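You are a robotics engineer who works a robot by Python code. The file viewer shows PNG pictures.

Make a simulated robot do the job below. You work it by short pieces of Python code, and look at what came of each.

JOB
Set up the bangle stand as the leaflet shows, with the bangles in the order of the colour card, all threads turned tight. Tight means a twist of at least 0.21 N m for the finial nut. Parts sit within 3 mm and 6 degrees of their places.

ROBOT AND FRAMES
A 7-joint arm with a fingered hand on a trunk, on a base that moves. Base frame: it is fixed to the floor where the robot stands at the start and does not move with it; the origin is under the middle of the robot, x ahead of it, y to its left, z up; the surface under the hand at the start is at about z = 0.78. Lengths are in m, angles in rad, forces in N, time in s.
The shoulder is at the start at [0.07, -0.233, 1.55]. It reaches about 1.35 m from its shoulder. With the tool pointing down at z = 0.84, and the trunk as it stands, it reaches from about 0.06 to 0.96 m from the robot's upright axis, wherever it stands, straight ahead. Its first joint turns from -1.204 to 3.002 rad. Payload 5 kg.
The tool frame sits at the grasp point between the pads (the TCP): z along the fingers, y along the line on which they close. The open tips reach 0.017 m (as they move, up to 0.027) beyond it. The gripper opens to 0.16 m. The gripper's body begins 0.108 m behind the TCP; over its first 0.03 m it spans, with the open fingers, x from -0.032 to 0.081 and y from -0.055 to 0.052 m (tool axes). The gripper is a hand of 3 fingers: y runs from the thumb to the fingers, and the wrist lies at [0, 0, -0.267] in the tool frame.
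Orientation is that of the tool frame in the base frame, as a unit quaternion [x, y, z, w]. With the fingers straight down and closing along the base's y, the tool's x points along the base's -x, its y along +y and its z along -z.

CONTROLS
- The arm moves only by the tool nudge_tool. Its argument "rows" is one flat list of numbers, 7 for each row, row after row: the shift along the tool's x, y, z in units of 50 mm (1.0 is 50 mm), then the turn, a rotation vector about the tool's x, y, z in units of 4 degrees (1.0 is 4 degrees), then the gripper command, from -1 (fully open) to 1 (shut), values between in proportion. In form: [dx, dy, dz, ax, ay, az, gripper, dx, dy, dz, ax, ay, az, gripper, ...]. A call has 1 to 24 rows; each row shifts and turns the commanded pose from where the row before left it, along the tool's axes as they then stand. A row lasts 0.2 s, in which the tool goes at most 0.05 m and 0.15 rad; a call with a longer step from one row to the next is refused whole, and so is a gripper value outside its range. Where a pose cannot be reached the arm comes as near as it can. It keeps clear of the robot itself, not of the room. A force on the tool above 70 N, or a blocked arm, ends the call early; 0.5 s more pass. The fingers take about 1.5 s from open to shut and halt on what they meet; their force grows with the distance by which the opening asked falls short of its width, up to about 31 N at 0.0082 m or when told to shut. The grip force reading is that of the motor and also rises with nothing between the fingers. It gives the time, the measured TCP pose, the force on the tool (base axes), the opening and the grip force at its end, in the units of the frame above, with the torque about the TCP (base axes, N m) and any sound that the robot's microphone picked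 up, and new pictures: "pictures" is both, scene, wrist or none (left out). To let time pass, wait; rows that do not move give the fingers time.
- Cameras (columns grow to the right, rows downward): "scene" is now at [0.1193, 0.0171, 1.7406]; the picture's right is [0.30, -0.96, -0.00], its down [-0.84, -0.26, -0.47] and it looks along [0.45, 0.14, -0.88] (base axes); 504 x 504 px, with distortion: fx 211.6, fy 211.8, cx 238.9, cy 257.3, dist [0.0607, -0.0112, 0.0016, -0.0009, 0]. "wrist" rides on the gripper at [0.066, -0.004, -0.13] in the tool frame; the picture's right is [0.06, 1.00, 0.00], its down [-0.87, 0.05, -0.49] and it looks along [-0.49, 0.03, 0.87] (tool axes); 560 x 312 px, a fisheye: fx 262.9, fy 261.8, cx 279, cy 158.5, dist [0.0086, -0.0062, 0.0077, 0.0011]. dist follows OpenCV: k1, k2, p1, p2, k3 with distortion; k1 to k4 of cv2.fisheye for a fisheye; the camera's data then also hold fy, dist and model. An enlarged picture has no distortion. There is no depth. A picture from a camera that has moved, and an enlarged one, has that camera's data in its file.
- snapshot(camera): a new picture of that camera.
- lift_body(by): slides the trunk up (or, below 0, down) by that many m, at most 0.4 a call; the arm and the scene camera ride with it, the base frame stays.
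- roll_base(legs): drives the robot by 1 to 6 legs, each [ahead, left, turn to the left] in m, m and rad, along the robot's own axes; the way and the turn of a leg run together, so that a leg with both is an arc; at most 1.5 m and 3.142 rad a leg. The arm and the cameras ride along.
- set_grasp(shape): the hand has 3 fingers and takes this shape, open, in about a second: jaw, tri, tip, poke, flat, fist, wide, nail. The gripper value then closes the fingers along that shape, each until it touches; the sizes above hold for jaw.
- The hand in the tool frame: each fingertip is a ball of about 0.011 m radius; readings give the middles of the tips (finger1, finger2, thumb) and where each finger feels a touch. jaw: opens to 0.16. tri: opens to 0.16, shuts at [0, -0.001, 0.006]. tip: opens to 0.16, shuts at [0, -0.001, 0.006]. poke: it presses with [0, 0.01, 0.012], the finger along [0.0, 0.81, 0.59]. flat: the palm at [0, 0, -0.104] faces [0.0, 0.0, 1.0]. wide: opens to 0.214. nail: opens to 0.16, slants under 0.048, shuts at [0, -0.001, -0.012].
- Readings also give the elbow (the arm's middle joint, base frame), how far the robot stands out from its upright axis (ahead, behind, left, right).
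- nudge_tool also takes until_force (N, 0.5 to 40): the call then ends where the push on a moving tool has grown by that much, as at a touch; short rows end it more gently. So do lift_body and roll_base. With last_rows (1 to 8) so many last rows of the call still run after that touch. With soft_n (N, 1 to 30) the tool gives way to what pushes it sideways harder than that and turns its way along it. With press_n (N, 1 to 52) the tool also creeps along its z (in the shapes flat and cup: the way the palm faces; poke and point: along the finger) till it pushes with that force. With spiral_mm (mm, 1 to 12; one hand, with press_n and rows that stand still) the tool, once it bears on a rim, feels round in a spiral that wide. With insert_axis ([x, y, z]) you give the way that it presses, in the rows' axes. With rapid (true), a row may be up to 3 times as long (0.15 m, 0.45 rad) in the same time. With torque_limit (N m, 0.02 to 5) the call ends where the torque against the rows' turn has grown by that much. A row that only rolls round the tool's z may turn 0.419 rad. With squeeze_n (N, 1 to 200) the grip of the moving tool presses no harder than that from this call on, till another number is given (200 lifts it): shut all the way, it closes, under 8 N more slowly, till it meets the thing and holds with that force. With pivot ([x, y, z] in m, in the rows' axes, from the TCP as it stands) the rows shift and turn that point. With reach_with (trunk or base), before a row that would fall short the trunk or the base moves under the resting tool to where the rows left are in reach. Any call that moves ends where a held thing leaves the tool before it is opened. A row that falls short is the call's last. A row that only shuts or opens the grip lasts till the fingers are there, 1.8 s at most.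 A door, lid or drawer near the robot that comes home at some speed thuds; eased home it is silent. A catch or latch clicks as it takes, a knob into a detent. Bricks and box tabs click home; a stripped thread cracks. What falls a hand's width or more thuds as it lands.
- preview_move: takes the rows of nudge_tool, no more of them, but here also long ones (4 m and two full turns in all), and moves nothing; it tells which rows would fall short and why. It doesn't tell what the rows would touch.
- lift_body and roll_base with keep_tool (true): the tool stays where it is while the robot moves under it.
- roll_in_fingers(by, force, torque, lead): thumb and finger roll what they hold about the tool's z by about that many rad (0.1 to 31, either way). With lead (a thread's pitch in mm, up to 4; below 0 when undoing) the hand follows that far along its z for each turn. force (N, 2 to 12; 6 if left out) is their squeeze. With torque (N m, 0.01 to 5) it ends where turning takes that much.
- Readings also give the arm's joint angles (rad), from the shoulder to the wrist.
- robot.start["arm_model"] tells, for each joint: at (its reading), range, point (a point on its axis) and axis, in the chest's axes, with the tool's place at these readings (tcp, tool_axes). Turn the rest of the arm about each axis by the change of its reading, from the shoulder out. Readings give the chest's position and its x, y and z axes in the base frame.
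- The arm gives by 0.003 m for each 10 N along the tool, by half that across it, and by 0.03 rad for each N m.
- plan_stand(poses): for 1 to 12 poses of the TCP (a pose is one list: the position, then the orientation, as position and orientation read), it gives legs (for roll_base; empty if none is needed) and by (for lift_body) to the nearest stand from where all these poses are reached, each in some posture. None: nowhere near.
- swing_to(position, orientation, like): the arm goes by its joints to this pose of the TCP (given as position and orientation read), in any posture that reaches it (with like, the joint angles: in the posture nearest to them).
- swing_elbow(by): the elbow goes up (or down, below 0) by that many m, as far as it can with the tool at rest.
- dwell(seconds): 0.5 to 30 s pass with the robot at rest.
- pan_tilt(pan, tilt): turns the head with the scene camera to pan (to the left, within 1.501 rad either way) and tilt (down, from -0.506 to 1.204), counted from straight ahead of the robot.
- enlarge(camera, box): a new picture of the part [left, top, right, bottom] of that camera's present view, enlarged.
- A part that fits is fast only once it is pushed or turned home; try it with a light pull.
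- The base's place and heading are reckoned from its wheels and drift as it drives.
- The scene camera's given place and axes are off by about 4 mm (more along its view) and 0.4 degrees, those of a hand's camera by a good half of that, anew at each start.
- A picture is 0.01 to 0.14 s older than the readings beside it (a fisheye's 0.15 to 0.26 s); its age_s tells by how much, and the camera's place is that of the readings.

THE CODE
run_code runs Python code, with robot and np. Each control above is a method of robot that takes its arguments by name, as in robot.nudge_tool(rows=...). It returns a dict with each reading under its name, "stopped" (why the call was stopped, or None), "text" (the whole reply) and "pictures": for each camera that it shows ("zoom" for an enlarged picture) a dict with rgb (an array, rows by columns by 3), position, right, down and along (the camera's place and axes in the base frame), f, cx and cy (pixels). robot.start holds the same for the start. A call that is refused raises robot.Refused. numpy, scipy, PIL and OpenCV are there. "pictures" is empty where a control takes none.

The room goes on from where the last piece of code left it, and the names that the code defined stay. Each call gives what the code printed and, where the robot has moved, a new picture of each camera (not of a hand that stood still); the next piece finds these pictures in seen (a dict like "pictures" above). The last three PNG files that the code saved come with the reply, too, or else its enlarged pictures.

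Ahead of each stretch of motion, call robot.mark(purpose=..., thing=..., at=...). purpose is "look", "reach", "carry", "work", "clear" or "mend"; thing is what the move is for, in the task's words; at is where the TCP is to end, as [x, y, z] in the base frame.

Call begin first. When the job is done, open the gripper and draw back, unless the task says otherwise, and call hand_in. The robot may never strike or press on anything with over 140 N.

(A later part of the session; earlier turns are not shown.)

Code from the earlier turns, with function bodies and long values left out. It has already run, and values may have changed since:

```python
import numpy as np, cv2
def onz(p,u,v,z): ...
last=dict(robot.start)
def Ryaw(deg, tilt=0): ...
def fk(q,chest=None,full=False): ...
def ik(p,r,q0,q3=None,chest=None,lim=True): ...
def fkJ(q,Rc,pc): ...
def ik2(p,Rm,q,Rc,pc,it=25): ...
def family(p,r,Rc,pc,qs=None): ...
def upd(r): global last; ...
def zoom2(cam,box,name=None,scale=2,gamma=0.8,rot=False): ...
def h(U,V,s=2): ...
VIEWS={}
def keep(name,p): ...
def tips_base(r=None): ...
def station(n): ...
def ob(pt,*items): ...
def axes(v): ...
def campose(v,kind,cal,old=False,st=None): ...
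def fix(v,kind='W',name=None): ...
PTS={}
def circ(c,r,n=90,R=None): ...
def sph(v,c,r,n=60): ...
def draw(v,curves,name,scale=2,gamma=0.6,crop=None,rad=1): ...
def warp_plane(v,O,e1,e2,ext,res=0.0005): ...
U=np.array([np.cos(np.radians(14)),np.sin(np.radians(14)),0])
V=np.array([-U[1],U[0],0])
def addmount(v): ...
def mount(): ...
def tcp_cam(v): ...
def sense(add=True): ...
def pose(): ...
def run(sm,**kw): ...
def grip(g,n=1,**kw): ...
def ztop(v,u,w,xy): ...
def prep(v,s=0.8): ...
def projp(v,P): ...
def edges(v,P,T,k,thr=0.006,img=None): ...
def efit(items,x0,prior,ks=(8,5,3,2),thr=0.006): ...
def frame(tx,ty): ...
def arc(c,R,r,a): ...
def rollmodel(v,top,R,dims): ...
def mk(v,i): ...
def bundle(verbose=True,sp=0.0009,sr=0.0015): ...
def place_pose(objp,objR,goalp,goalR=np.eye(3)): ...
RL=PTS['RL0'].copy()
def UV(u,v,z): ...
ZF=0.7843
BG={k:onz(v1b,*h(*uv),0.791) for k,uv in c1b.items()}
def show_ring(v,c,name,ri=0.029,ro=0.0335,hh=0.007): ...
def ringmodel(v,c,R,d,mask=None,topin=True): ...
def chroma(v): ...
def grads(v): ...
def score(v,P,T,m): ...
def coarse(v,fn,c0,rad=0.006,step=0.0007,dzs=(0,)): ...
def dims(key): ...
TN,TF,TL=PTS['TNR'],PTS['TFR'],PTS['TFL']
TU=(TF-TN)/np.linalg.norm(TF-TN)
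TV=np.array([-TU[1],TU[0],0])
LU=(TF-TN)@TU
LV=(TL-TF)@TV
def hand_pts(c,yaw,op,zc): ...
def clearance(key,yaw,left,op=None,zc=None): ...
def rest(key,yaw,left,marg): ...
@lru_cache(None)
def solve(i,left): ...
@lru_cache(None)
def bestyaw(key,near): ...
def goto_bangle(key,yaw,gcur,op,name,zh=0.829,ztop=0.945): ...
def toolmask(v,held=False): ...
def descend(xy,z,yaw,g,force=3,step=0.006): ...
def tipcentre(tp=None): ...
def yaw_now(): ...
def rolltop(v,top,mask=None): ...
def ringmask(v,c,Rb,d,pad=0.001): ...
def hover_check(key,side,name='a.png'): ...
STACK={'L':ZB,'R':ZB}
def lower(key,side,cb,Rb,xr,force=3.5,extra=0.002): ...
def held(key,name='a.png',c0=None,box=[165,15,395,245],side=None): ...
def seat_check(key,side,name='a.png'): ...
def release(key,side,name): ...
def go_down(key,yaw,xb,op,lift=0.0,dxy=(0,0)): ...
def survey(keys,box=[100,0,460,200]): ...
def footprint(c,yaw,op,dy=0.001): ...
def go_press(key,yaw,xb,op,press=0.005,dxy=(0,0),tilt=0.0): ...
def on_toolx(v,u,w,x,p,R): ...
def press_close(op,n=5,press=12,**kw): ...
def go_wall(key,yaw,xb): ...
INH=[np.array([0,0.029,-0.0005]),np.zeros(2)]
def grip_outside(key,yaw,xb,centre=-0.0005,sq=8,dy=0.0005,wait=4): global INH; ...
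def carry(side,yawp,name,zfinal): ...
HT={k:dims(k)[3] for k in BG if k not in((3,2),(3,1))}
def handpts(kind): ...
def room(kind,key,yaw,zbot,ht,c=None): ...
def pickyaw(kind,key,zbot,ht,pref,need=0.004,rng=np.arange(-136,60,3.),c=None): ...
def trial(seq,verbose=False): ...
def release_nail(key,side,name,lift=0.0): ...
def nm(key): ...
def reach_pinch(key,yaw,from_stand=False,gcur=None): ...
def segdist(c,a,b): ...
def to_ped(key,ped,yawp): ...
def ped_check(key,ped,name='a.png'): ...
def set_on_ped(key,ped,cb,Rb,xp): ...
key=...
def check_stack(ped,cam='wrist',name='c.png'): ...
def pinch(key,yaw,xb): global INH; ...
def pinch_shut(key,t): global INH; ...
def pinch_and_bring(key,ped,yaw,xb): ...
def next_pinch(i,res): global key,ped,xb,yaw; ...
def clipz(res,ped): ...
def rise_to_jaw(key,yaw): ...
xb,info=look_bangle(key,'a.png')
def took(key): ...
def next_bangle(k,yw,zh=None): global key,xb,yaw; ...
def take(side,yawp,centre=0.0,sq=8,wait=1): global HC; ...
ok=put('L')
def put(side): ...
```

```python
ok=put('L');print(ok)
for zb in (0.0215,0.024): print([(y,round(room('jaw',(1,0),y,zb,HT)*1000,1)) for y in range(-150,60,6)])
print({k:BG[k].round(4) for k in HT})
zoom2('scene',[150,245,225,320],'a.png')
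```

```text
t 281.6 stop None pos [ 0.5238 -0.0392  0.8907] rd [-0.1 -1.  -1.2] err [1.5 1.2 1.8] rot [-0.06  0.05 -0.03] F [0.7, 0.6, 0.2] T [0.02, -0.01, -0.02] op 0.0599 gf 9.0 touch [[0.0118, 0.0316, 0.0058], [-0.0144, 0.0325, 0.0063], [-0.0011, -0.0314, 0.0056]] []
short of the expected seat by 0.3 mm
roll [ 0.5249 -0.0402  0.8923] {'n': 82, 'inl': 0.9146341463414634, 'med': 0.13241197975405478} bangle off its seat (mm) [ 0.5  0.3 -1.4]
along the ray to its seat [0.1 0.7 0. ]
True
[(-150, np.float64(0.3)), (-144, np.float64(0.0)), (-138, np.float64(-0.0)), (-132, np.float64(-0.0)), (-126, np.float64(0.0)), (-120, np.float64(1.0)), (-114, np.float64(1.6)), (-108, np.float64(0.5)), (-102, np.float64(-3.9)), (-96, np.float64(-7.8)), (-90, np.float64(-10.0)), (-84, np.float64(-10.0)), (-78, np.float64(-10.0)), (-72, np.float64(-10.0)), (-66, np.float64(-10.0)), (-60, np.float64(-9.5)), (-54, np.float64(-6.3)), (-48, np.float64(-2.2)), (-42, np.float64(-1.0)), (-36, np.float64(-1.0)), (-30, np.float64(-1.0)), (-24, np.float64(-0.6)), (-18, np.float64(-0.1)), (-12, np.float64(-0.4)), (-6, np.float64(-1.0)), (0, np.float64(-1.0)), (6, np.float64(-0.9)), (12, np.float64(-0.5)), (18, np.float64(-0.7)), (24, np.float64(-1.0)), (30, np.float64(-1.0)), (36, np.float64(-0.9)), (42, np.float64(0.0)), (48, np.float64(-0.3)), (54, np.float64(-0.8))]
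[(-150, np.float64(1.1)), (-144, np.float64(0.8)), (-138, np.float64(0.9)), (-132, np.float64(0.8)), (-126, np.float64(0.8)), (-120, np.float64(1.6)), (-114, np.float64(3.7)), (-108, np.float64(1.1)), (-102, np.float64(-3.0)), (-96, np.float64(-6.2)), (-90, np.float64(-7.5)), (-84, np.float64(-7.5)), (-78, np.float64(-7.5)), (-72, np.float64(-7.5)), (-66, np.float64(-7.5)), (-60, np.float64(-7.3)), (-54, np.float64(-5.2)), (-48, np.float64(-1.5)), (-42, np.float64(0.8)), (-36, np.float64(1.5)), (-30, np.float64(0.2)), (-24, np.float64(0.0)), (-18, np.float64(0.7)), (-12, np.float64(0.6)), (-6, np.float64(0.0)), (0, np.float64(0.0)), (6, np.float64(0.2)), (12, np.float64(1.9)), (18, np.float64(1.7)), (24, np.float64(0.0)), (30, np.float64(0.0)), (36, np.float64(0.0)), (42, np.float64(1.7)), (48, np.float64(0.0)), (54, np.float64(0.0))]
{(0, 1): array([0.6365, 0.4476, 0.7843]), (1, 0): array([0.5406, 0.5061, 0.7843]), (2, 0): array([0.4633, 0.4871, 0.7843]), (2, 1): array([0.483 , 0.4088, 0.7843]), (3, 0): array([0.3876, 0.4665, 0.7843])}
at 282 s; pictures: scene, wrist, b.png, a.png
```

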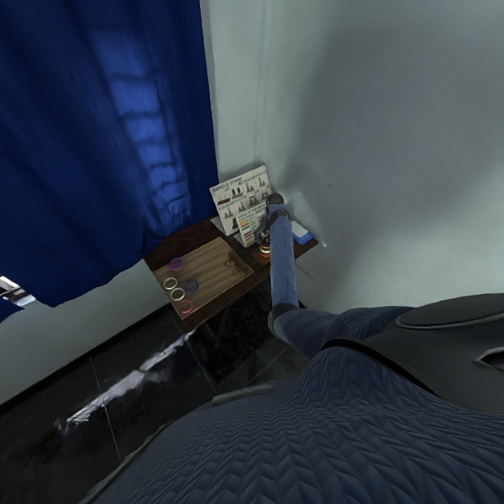

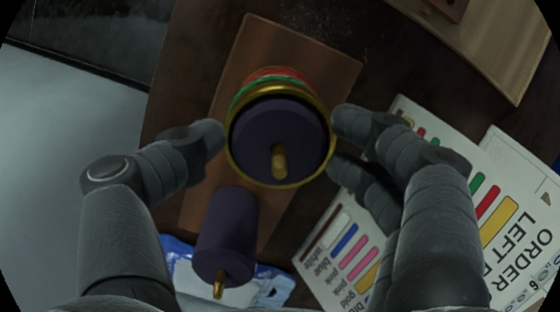

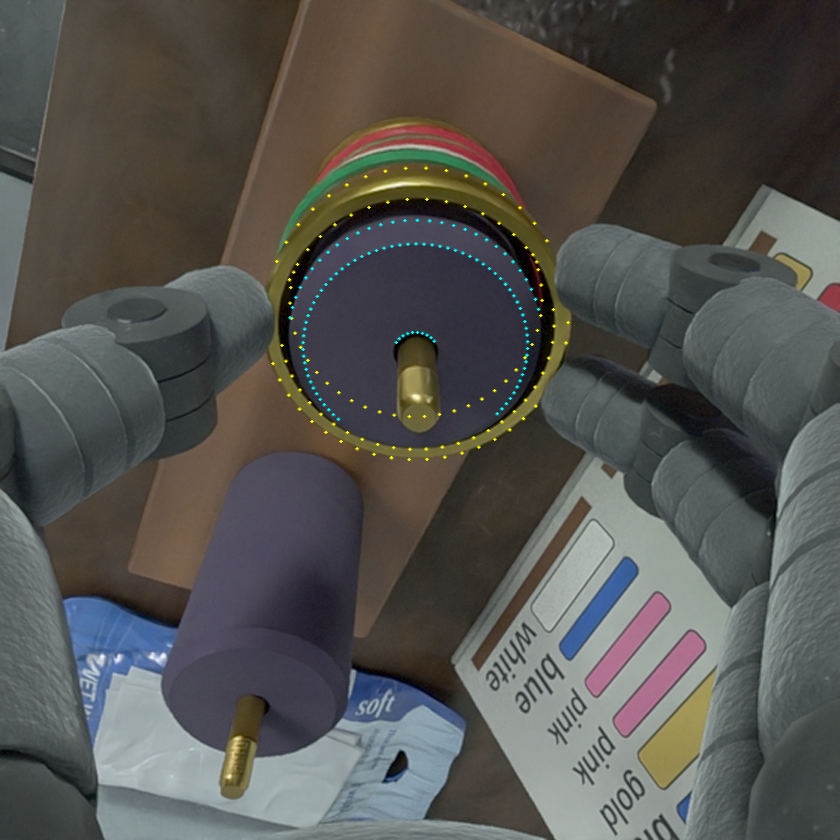

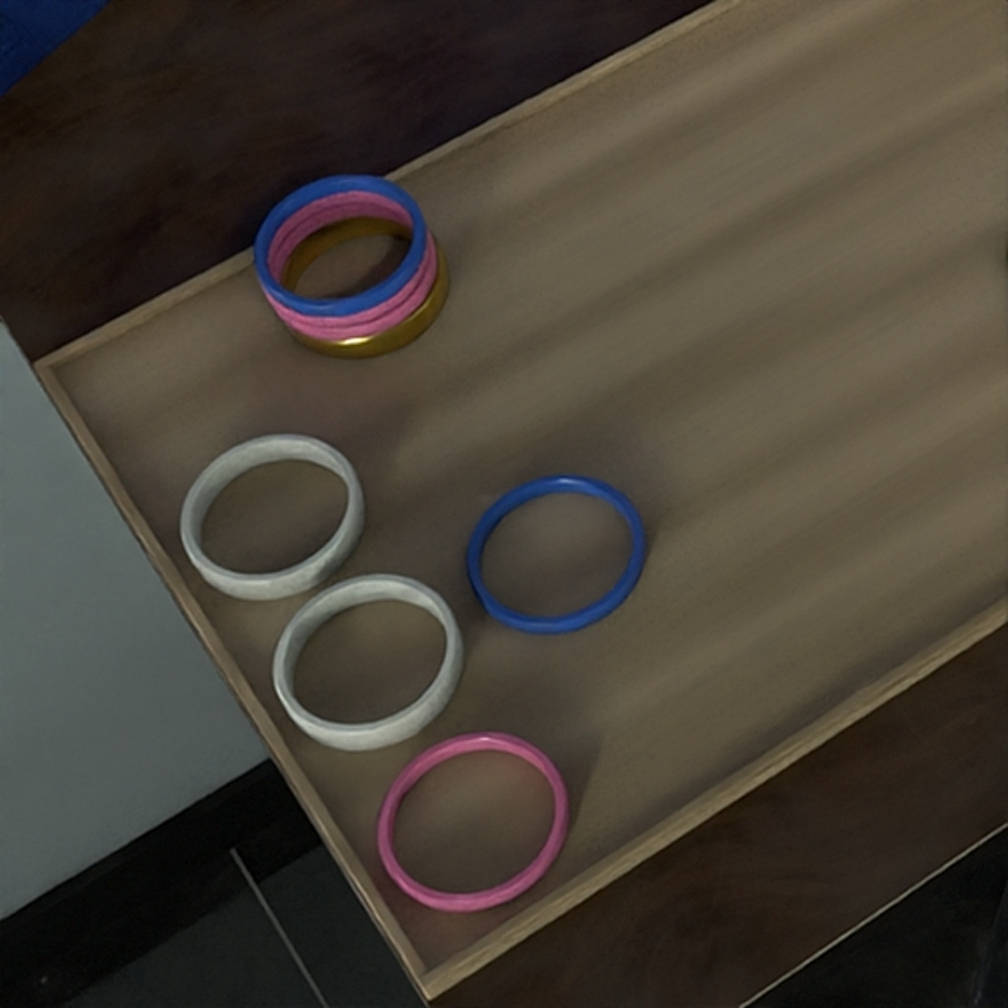

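```python
print(TN,TU,TV,LU,LV)
def room_parts(key,yaw,zbot,ht,op=0.076,c=None):
    Hh=handpts('jaw').copy();Hh[:,1]-=np.sign(Hh[:,1])*(0.076-op)/2*np.clip((Hh[:,2]+0.104)/0.11,0,1)
    R=Ryaw(yaw);c=BG[key] if c is None else c
    P=np.r_[c[:2],ZF+zbot]+R.apply(Hh[:,:3]);rr=Hh[:,3];o={}
    for k,hh in ht.items():
        if k==key: continue
        dr=np.maximum(np.linalg.norm(P[:,:2]-BG[k][:2],axis=1)-0.034,0);dz=np.maximum(P[:,2]-ZF-hh,0);m=(np.hypot(dr,dz)-rr).min()
        if m<0.02:o[k]=round(float(m)*1000,1)
    a=(P-TN)@TU;b=(P-TN)@TV;din=np.minimum(np.minimum(a,LU-a),np.minimum(b,LV-b))
    dr=np.maximum(np.abs(din-0.002)-0.002,0);dz=np.maximum(P[:,2]-ZF-0.005,0);o['rim']=round(float((np.hypot(dr,dz)-rr).min())*1000,1)
    return o
for op in (0.076,0.070):
    for y in range(-126,-104,3): print(op,y,room_parts((1,0),y,0.022,HT,op))
```

```text
[0.4379 0.0729 0.7886] [0.9711 0.2388 0.0002] [-0.2388  0.9711  0.    ] 0.329669048910598 0.44051424902879793
0.076 -126 {(0, 1): 5.2, (2, 0): 15.5, 'rim': 0.0}
0.076 -123 {(0, 1): 6.3, (2, 0): 12.9, 'rim': 0.0}
0.076 -120 {(0, 1): 6.4, (2, 0): 10.4, 'rim': 1.4}
0.076 -117 {(0, 1): 5.2, (2, 0): 7.9, 'rim': 1.5}
0.076 -114 {(0, 1): 4.4, (2, 0): 5.4, 'rim': 2.0}
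0.076 -111 {(0, 1): 4.0, (2, 0): 3.0, 'rim': 3.7}
0.076 -108 {(0, 1): 3.8, (2, 0): 0.6, 'rim': 5.8}
0.076 -105 {(0, 1): 4.0, (2, 0): -1.6, 'rim': 8.0}
0.07 -126 {(0, 1): 6.8, (2, 0): 15.7, 'rim': 0.7}
0.07 -123 {(0, 1): 8.0, (2, 0): 13.3, 'rim': 1.5}
0.07 -120 {(0, 1): 8.1, (2, 0): 10.9, 'rim': 1.5}
0.07 -117 {(0, 1): 6.9, (2, 0): 8.6, 'rim': 2.0}
0.07 -114 {(0, 1): 6.1, (2, 0): 6.3, 'rim': 3.5}
0.07 -111 {(0, 1): 5.6, (2, 0): 4.0, 'rim': 5.3}
0.07 -108 {(0, 1): 5.4, (2, 0): 1.9, 'rim': 7.3}
0.07 -105 {(0, 1): 5.5, (2, 0): -0.2, 'rim': 9.4}
at 282 s; pictures: none, as the robot has not moved
```

```python
for dy,zb in ((-0.05,0.10),(-0.03,0.085),(-0.02,0.075),(-0.01,0.062),(0,0.05)):
    print(dy,zb,room_parts((1,0),-111,zb,HT,0.07,c=BG[(1,0)]+[0,dy,0]))
release(key,'L',nm(key));print(STACK,HT)
OPO=0.070
print(next_bangle((1,0),-113,zh=0.834))
keep('wideC',zoom2('wrist',[130,0,430,300],'b.png'))
```

```text
-0.05 0.1 {'rim': 95.6}
-0.03 0.085 {'rim': 72.3}
-0.02 0.075 {'rim': 58.8}
-0.01 0.062 {'rim': 42.8}
0 0.05 {(0, 1): 18.5, (2, 0): 19.1, 'rim': 28.1}
t 282.7 stop None pos [ 0.5237 -0.0393  0.891 ] F [0.1, -0.2, 0.2] T [0.01, -0.02, -0.02] op 0.079 gf 0.1 tips [[0.0154, 0.0502, 0.0067], [-0.0144, 0.0505, 0.0062], [0.0004, -0.0507, 0.0047]] touch None []
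{'L': np.float64(0.8870000000000001), 'R': 0.802} {(0, 1): np.float64(0.039), (1, 0): np.float64(0.015), (2, 0): np.float64(0.015), (2, 1): np.float64(0.008), (3, 0): np.float64(0.008)}
t 286.5 stop None pos [0.5398 0.5066 0.8366] rd [-0.5  0.4  0.5] err [ 0.4 -0.1  2.6] rot [0.05 0.01 0.27] F [-0.3, -0.3, 0.7] T [-0.02, -0.01, -0.02] op 0.0698 gf 0.1 touch None []
bangle [0.5412 0.505  0.7822] vs plan [ 0.6 -1.1 -2.1] {'n': 199, 'inl': 0.8492462311557789, 'med': 0.3313457442486598}
True
at 287 s; pictures: scene, wrist, a.png, b.png
```

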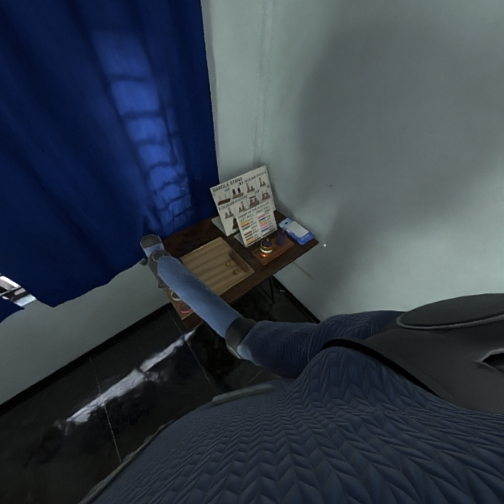

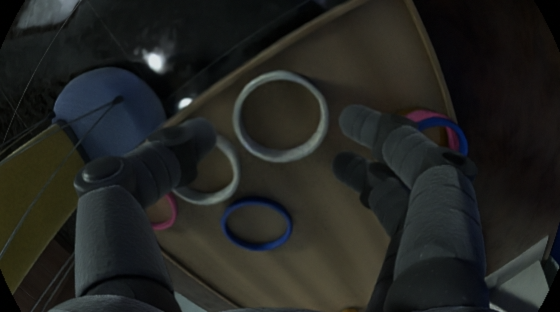

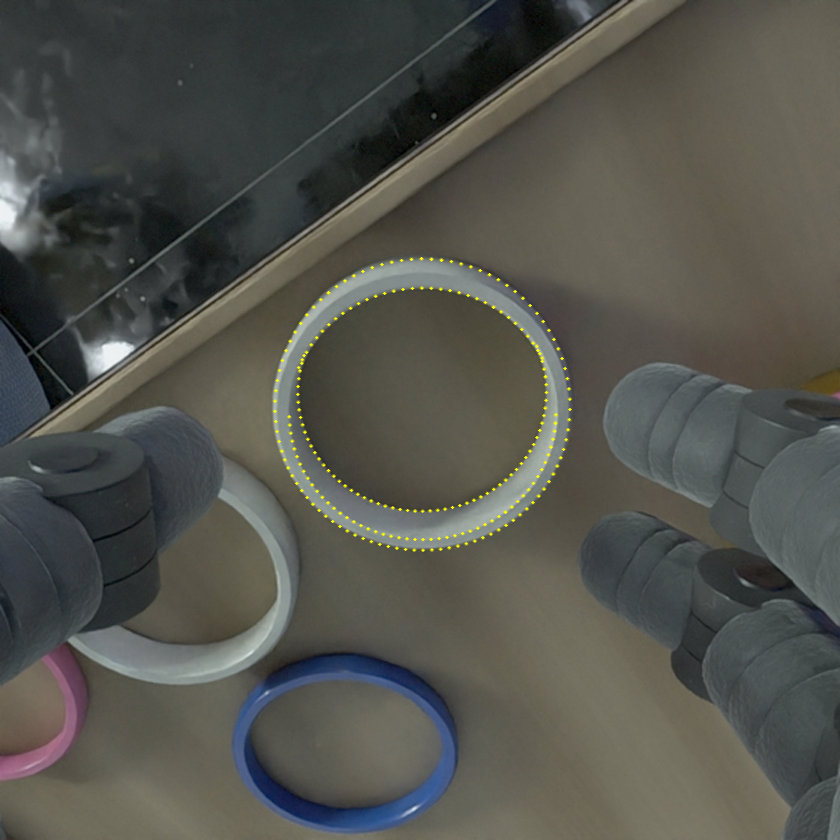

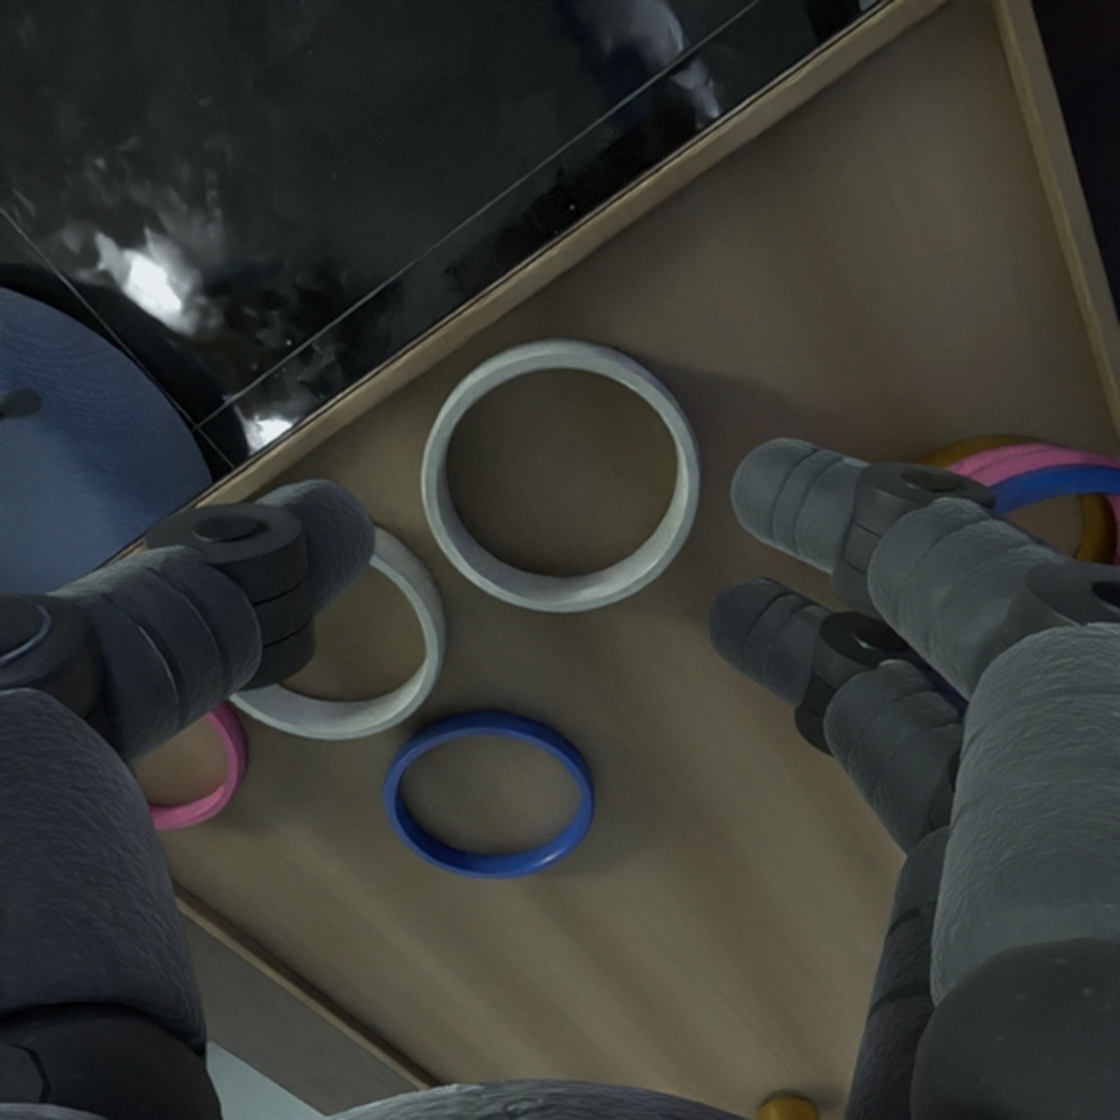

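```python
v=fix(VIEWS['wideC'],'W');R=Ryaw(-113);tcp=xb+[0,0,0.022]
cs=[circ(tcp+R.apply(t),0.011) for t in ([0.015,0.0455,0.006],[-0.015,0.0455,0.006],[0,-0.0465,0.005])]
d=xb-BG[(1,0)]
draw(v,[np.vstack(cs),np.vstack([circ(BG[(2,0)]+d+[0,0,0.015],0.034),circ(BG[(0,1)]+d+[0,0,0.039],0.034),circ(BG[(2,1)]+d+[0,0,0.008],0.034)])],'a.png',scale=1.5)
```

```text
at 287 s; pictures: a.png
```

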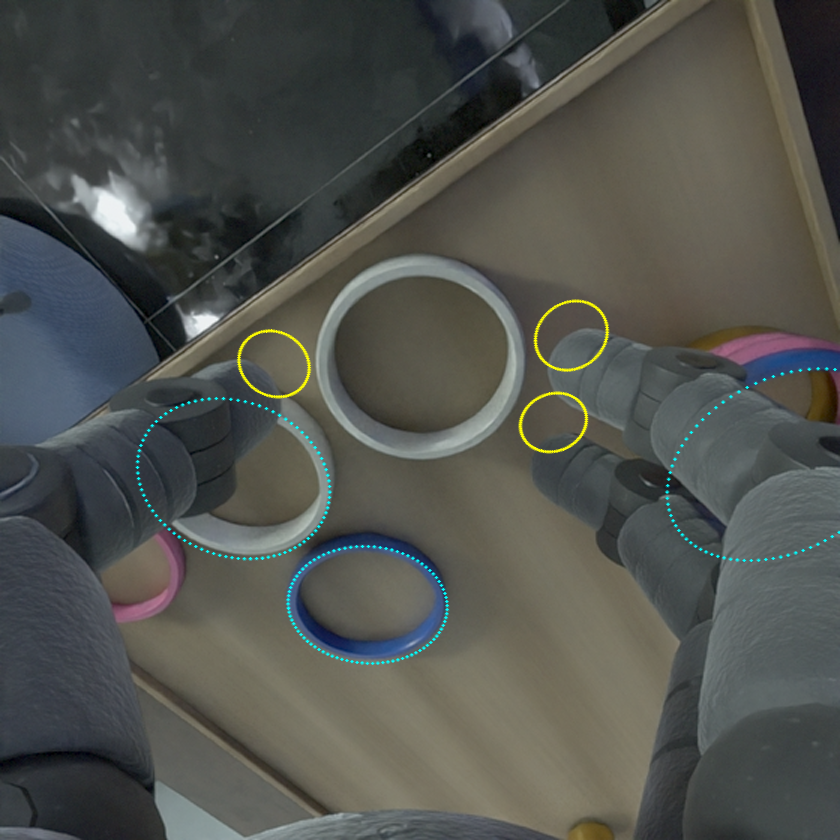

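```python
yaw=-114
out=grip_outside(key,yaw,xb,centre=0.001,sq=9,wait=2)
OPO=0.076
```

```text
t 288.9 stop stopped in row 8: the force on the tool changed by as much as was asked; the commanded pose now lies on the row's line, as far along as the tool got pos [0.5387 0.5044 0.804 ] rd [1.9 0.  0.5] err [-2.  -0.9 -0.1] rot [-0.06 -0.21 -0.06] F [-0.2, -0.2, 0.6] T [-0.03, -0.03, 0.06] op 0.0698 gf 0.1 touch [[0.0138, 0.046, 0.0188], [-0.0165, 0.0465, 0.0189], None] []
at 289 s; pictures: scene, wrist
```

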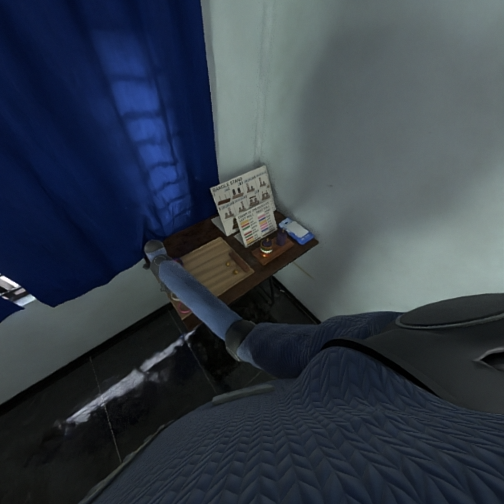

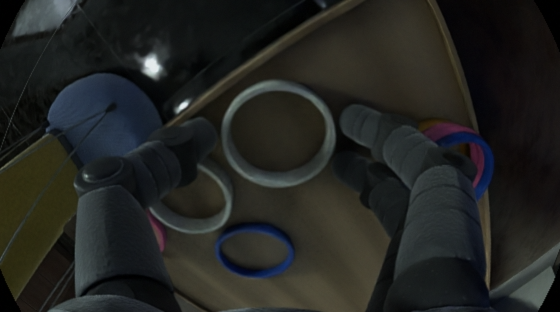

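```python
r=grip(1.0,squeeze_n=9)
INH=[np.array([0,0.0,0.019]),np.zeros(2)]
cb,Rb,info,v=held(key,'b.png')
tp=np.array(last['fingertips']);print((INH[0][2]-dims(key)[3]-tp[:,2])*1000)
```

```text
t 290.5 stop None pos [0.5385 0.5048 0.8041] F [0.5, -0.3, 3.1] T [-0.06, -0.03, -0.03] op 0.0595 gf 9.3 tips [[0.0148, 0.0412, 0.0064], [-0.0146, 0.0416, 0.006], [0.0006, -0.0406, 0.0044]] touch [[0.0116, 0.034, 0.0086], [-0.0134, 0.0348, 0.009], [-0.0013, -0.0343, 0.007]] []
held [0.5393 0.5046 0.7838] in tool [ 0.2  0.8 20.3] tilt 0.7 [0.4 0.7] {'n': 168, 'inl': 0.8333333333333334, 'med': 0.40941187969611914}
[-1.0925 -0.6925  0.9075]
at 291 s; pictures: scene, wrist, b.png
```

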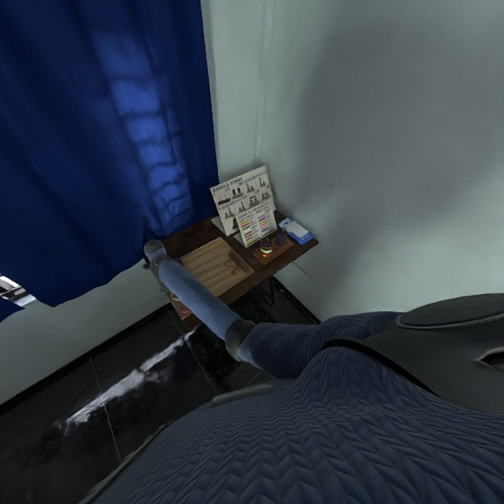

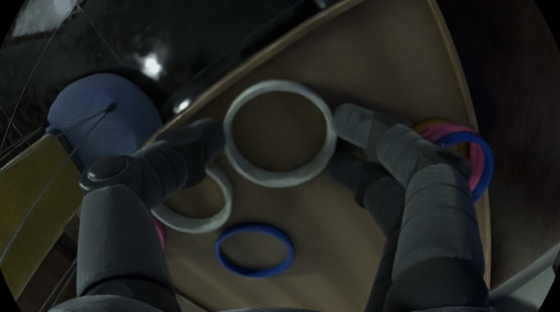

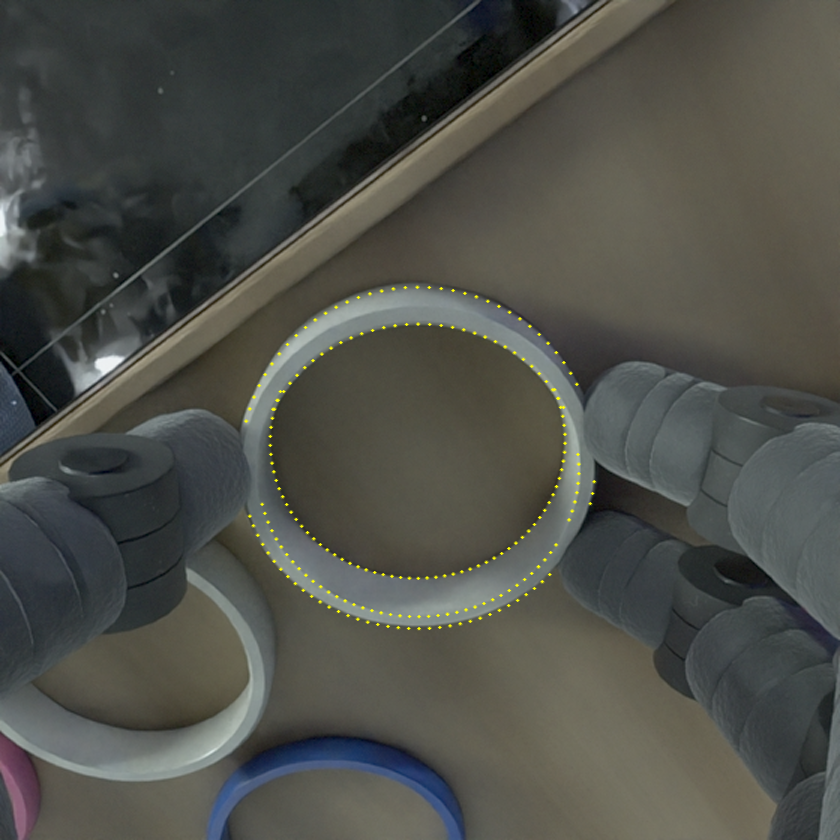

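```python
r=carry('R',-85,nm(key),STACK['R'])
if r:
    took(key)
    if not r['stopped']: HC=hover_check(key,'R')
```

```text
t 296.3 stop None pos [ 0.5527 -0.1591  0.9165] rd [-0.6  1.3  0.6] err [-0.3 -0.5 -5.3] rot [ 0.2   0.03 -0.17] F [1.0, -0.2, 0.1] T [-0.01, 0.01, 0.01] op 0.0595 gf 8.3 touch [[0.0114, 0.0329, 0.0055], [-0.0124, 0.0331, 0.0053], [-0.0012, -0.0319, 0.0048]] []
held [ 0.5531 -0.1587  0.8961] in tool [ 0.3  0.5 20.4] tilt 1.0 [-0.8  0.9] {'n': 148, 'inl': 0.7972972972972973, 'med': 0.376815947798029}
roll [ 0.5558 -0.1583  0.8936] vs [ 2.1  0.1 -0.6] {'n': 83, 'inl': 1.0, 'med': 0.10252979801521513} offset [ 2.7  0.4 -2.6]
at 296 s; pictures: scene, wrist, a.png
```

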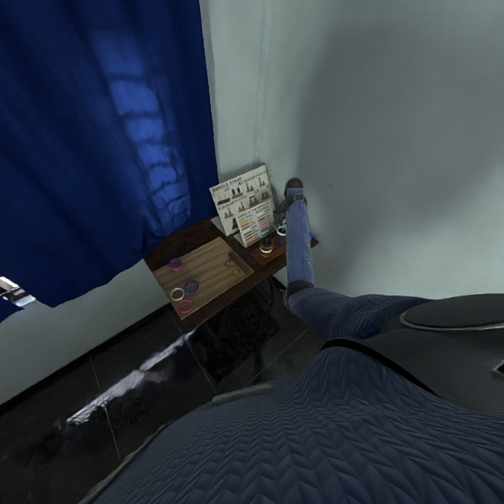

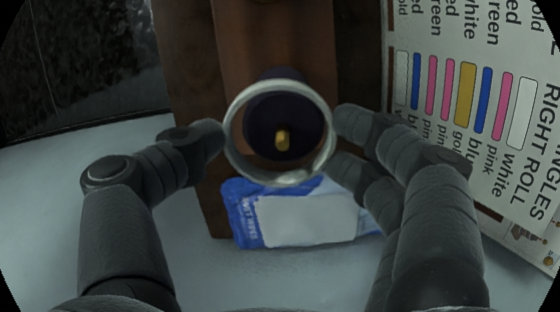

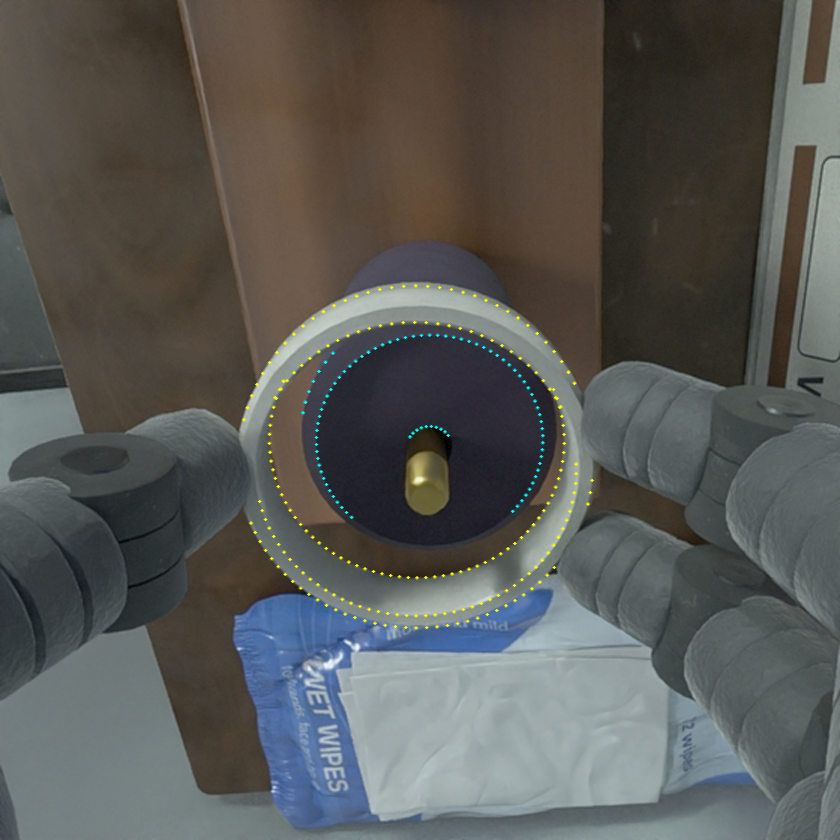

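```python
ok=put('R');print(ok)
for zb in (0.045,0.037,0.029,0.0215): print([(y,round(room('jaw',(0,1),y,zb,HT)*1000,1)) for y in range(-82,30,12)])
```

```text
t 300.8 stop None pos [ 0.5547 -0.1565  0.8233] rd [ 1.1  0.1 -0.3] err [-0.6  2.3  2.9] rot [ 0.06  0.08 -0.05] F [-0.4, 0.2, 0.1] T [0.02, 0.02, -0.01] op 0.0595 gf 9.2 touch [[0.012, 0.0333, 0.0062], [-0.0114, 0.0327, 0.006], [-0.0008, -0.0322, 0.0046]] []
short of the expected seat by 1.4 mm
roll [ 0.5542 -0.1565  0.8923] {'n': 95, 'inl': 0.9894736842105263, 'med': 0.13197482320477513} bangle off its seat (mm) [1.  0.5 2.6]
along the ray to its seat [ 1.2 -0.6  0. ]
False
[(-82, np.float64(20.8)), (-70, np.float64(20.8)), (-58, np.float64(20.8)), (-46, np.float64(20.8)), (-34, np.float64(20.9)), (-22, np.float64(20.8)), (-10, np.float64(21.2)), (2, np.float64(24.0)), (14, np.float64(29.9)), (26, np.float64(34.1))]
[(-82, np.float64(12.8)), (-70, np.float64(12.8)), (-58, np.float64(12.8)), (-46, np.float64(12.8)), (-34, np.float64(13.0)), (-22, np.float64(12.8)), (-10, np.float64(13.4)), (2, np.float64(17.6)), (14, np.float64(25.0)), (26, np.float64(29.6))]
[(-82, np.float64(4.8)), (-70, np.float64(4.8)), (-58, np.float64(4.8)), (-46, np.float64(4.8)), (-34, np.float64(5.4)), (-22, np.float64(4.8)), (-10, np.float64(6.2)), (2, np.float64(12.9)), (14, np.float64(22.1)), (26, np.float64(26.4))]
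[(-82, np.float64(-1.0)), (-70, np.float64(-1.0)), (-58, np.float64(-0.7)), (-46, np.float64(-0.9)), (-34, np.float64(-1.0)), (-22, np.float64(-0.5)), (-10, np.float64(1.6)), (2, np.float64(10.1)), (14, np.float64(18.9)), (26, np.float64(23.5))]
at 301 s; pictures: scene, wrist, b.png
```

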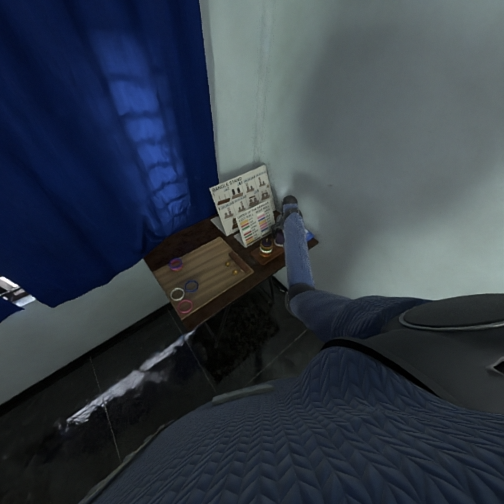

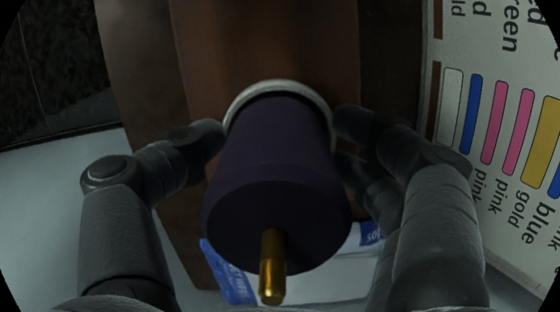

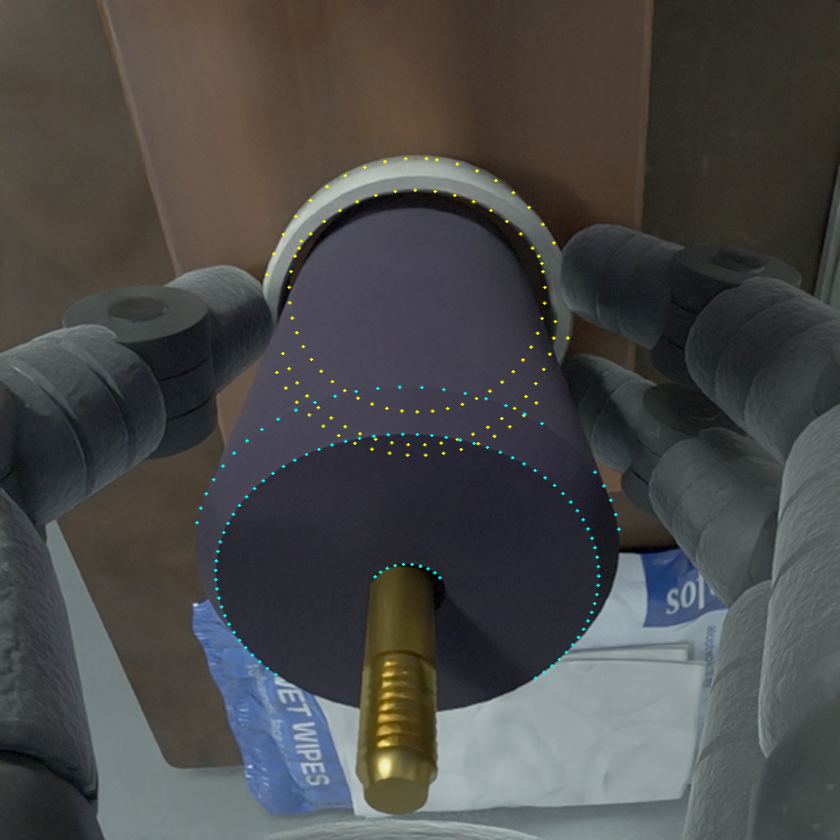

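```python
keep('thread',zoom2('wrist',[233,228,313,308],'a.png'))
def settle(d):
    p0,r0=pose();d=np.array(d,float)
    return run([(p0+d*[1,1,0.5],r0,1),(p0+d,r0,1)],until_force=3)
r=settle([-0.0012,0,-0.0028])
off=seat_check(key,'R','b.png')
```

```text
t 301.7 stop None pos [ 0.5544 -0.1581  0.8209] rd [-1.2 -0.4  0.6] err [ 0.8 -1.6  0.4] rot [ 0.09 -0.02 -0.03] F [-1.2, 0.3, 0.7] T [-0.01, -0.01, 0.0] op 0.0595 gf 9.1 touch [[0.012, 0.0336, 0.0061], [-0.0122, 0.0334, 0.0066], [-0.0001, -0.0323, 0.0053]] []
roll [ 0.5545 -0.1579  0.893 ] {'n': 93, 'inl': 0.978494623655914, 'med': 0.14360171236734195} bangle off its seat (mm) [ 0.2  0.3 -0.4]
at 302 s; pictures: scene, wrist, a.png, b.png
```

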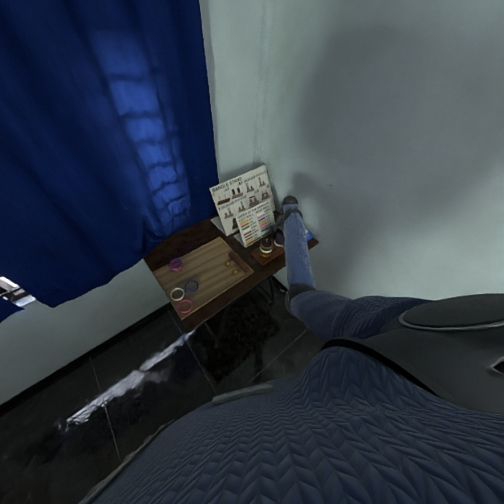

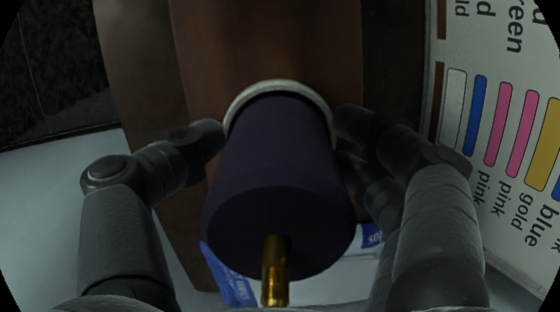

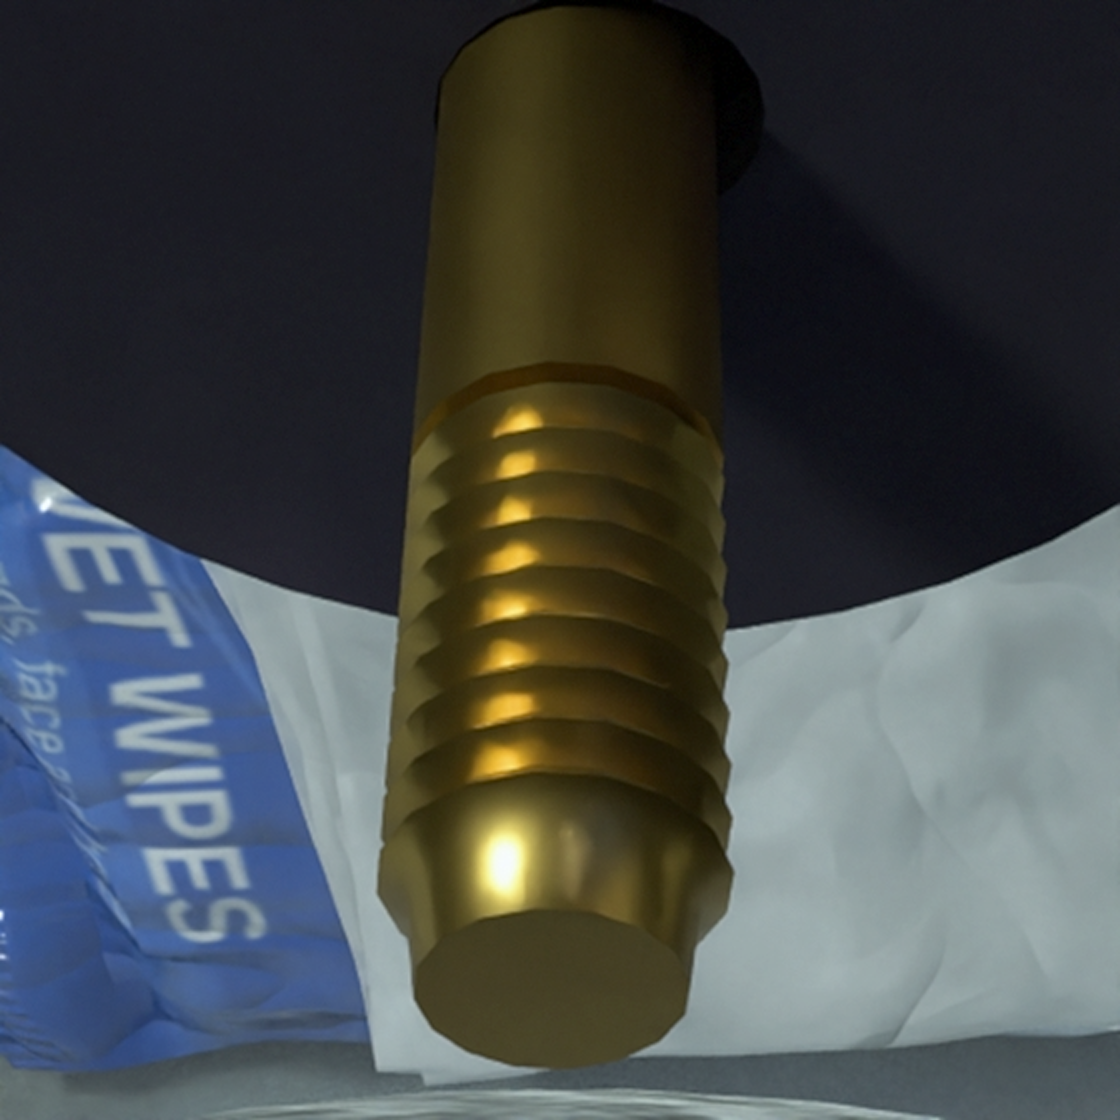

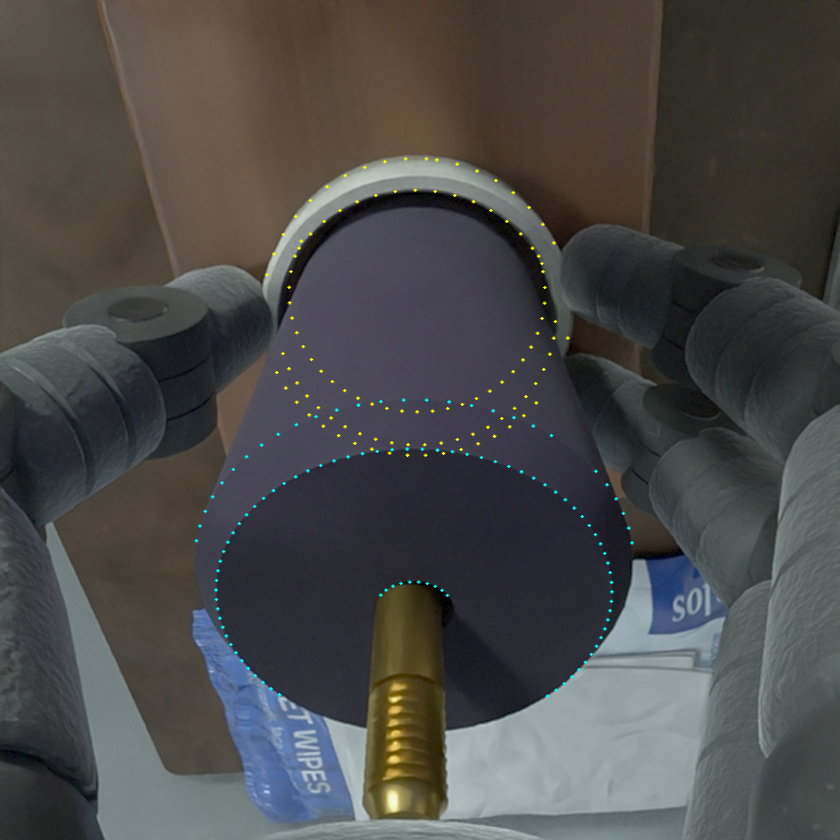

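```python
for k,p in PTS.items(): print(k,np.round(p,3),'uv',round(p@U,3),round(p@V,3))
print(RL)
```

```text
BASEFL [0.561 0.035 0.783] uv 0.553 -0.102
BF [0.581 0.141 0.806] uv 0.597 -0.004
BFR [0.603 0.131 0.806] uv 0.617 -0.019
BN [0.464 0.112 0.806] uv 0.477 -0.004
CARD [0.616 0.042 0.78 ] uv 0.608 -0.109
RF [0.708 0.189 0.876] uv 0.732 0.012
RL0 [ 0.524 -0.041  0.799] uv 0.499 -0.167
RN [0.644 0.173 0.876] uv 0.666 0.012
RR0 [ 0.554 -0.158  0.799] uv 0.499 -0.287
TFL [0.652 0.579 0.789] uv 0.773 0.404
TFR [0.758 0.152 0.789] uv 0.772 -0.036
TNR [0.438 0.073 0.789] uv 0.443 -0.035
RL1 [ 0.524 -0.041  0.917] uv 0.499 -0.167
[ 0.5241 -0.041   0.7987]
at 302 s; pictures: none, as the robot has not moved
```

```python
keep('leaf',zoom2('scene',[195,155,305,265],'a.png'))
print(list(VIEWS.keys()))
```

```text
['W1a', 'W1b', 'W1c', 'B1', 'B2', 'B3', 'W1', 'W1d', 'W1e', 'W1f', 'B4', 'B5', 'W2', 'W2a', 'W2b', 'W2c', 'W2d', 'W2e', 'W2f', 'S0', 'S1', 'S2', 'W0', 'Wb', 'Wc', 'W3', 'B6', 'B7', 'W3b', 'W3r', 'W4', 'W5', 'W6', 'W7', 'W7b', 'W7c', 'W7d', 'W8', 'W9', 'W10', 'W11', 'W12', 'W13', 'W13c', 'W14', 'W15', 'tmp', 'Wn', 'tmp2', 'nutA', 'barA', 'wideA', 'nutB', 'barB', 'wideB', 'wideC', 'thread', 'leaf']
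at 302 s; pictures: a.png
```

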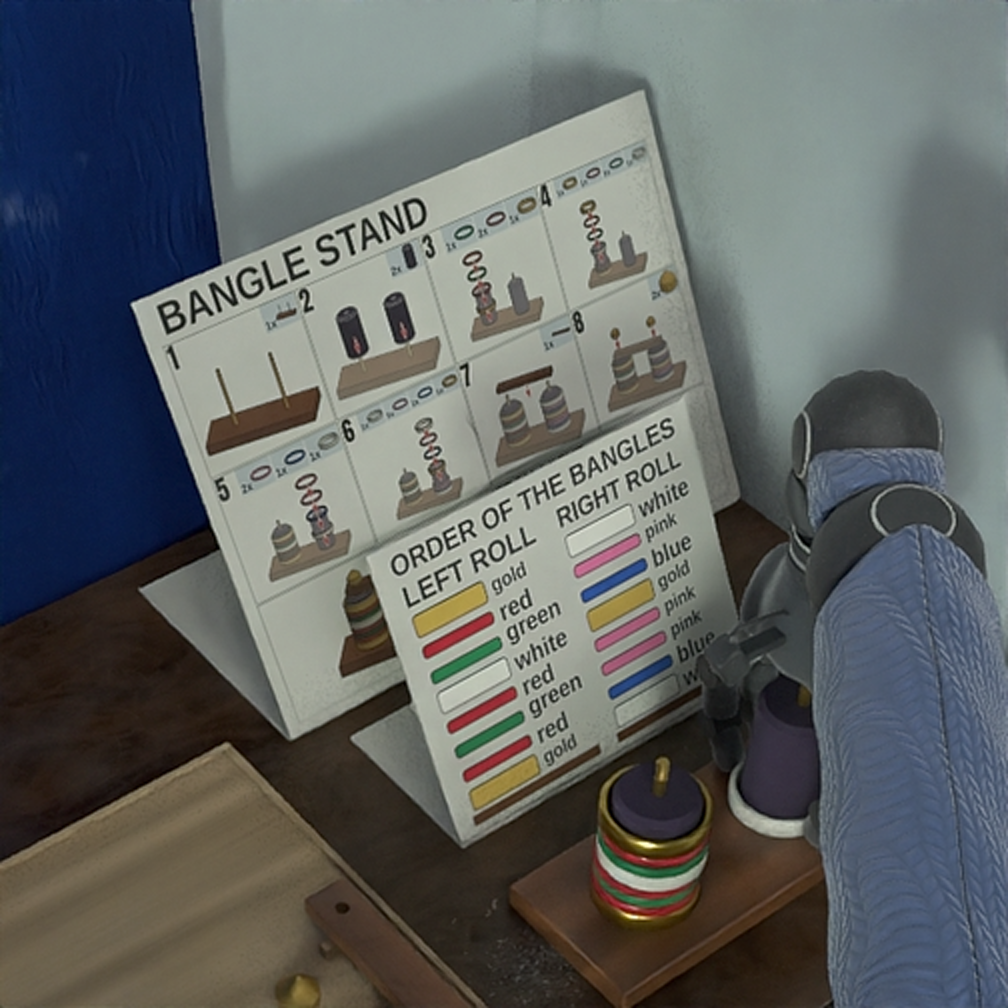

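```python
print(UV(*[0,0]) if False else '', onz(fix(VIEWS['leaf'],'S'),290,740,0.78)@np.c_[U,V])
release(key,'R',nm(key));print(STACK,HT,BG[(0,0)])
print(next_bangle((0,0),-60))
```

```text
[0.2344 0.1127]
t 302.8 stop None pos [ 0.5543 -0.1581  0.821 ] F [-0.2, 0.1, 0.3] T [0.0, -0.01, 0.03] op 0.0789 gf 0.1 tips [[0.0153, 0.0499, 0.0063], [-0.0145, 0.0501, 0.0061], [-0.0006, -0.0515, 0.0052]] touch None []
{'L': np.float64(0.8870000000000001), 'R': np.float64(0.8170000000000001)} {(0, 1): np.float64(0.039), (2, 0): np.float64(0.015), (2, 1): np.float64(0.008), (3, 0): np.float64(0.008)} [0.6365 0.4476 0.8153]
t 307.2 stop None pos [0.6333 0.4463 0.8516] rd [ 0.6 -0.7  0.3] err [-2.  -0.7 -1.7] rot [-0.04  0.3   0.3 ] F [-0.1, -0.8, 0.6] T [-0.02, -0.02, 0.0] op 0.0762 gf 0.1 touch None []
bangle [0.6372 0.4508 0.8146] vs plan [ 0.8  3.1 -0.7] {'n': 173, 'inl': 0.953757225433526, 'med': 0.3341756330295913}
True
at 307 s; pictures: scene, wrist, a.png
```

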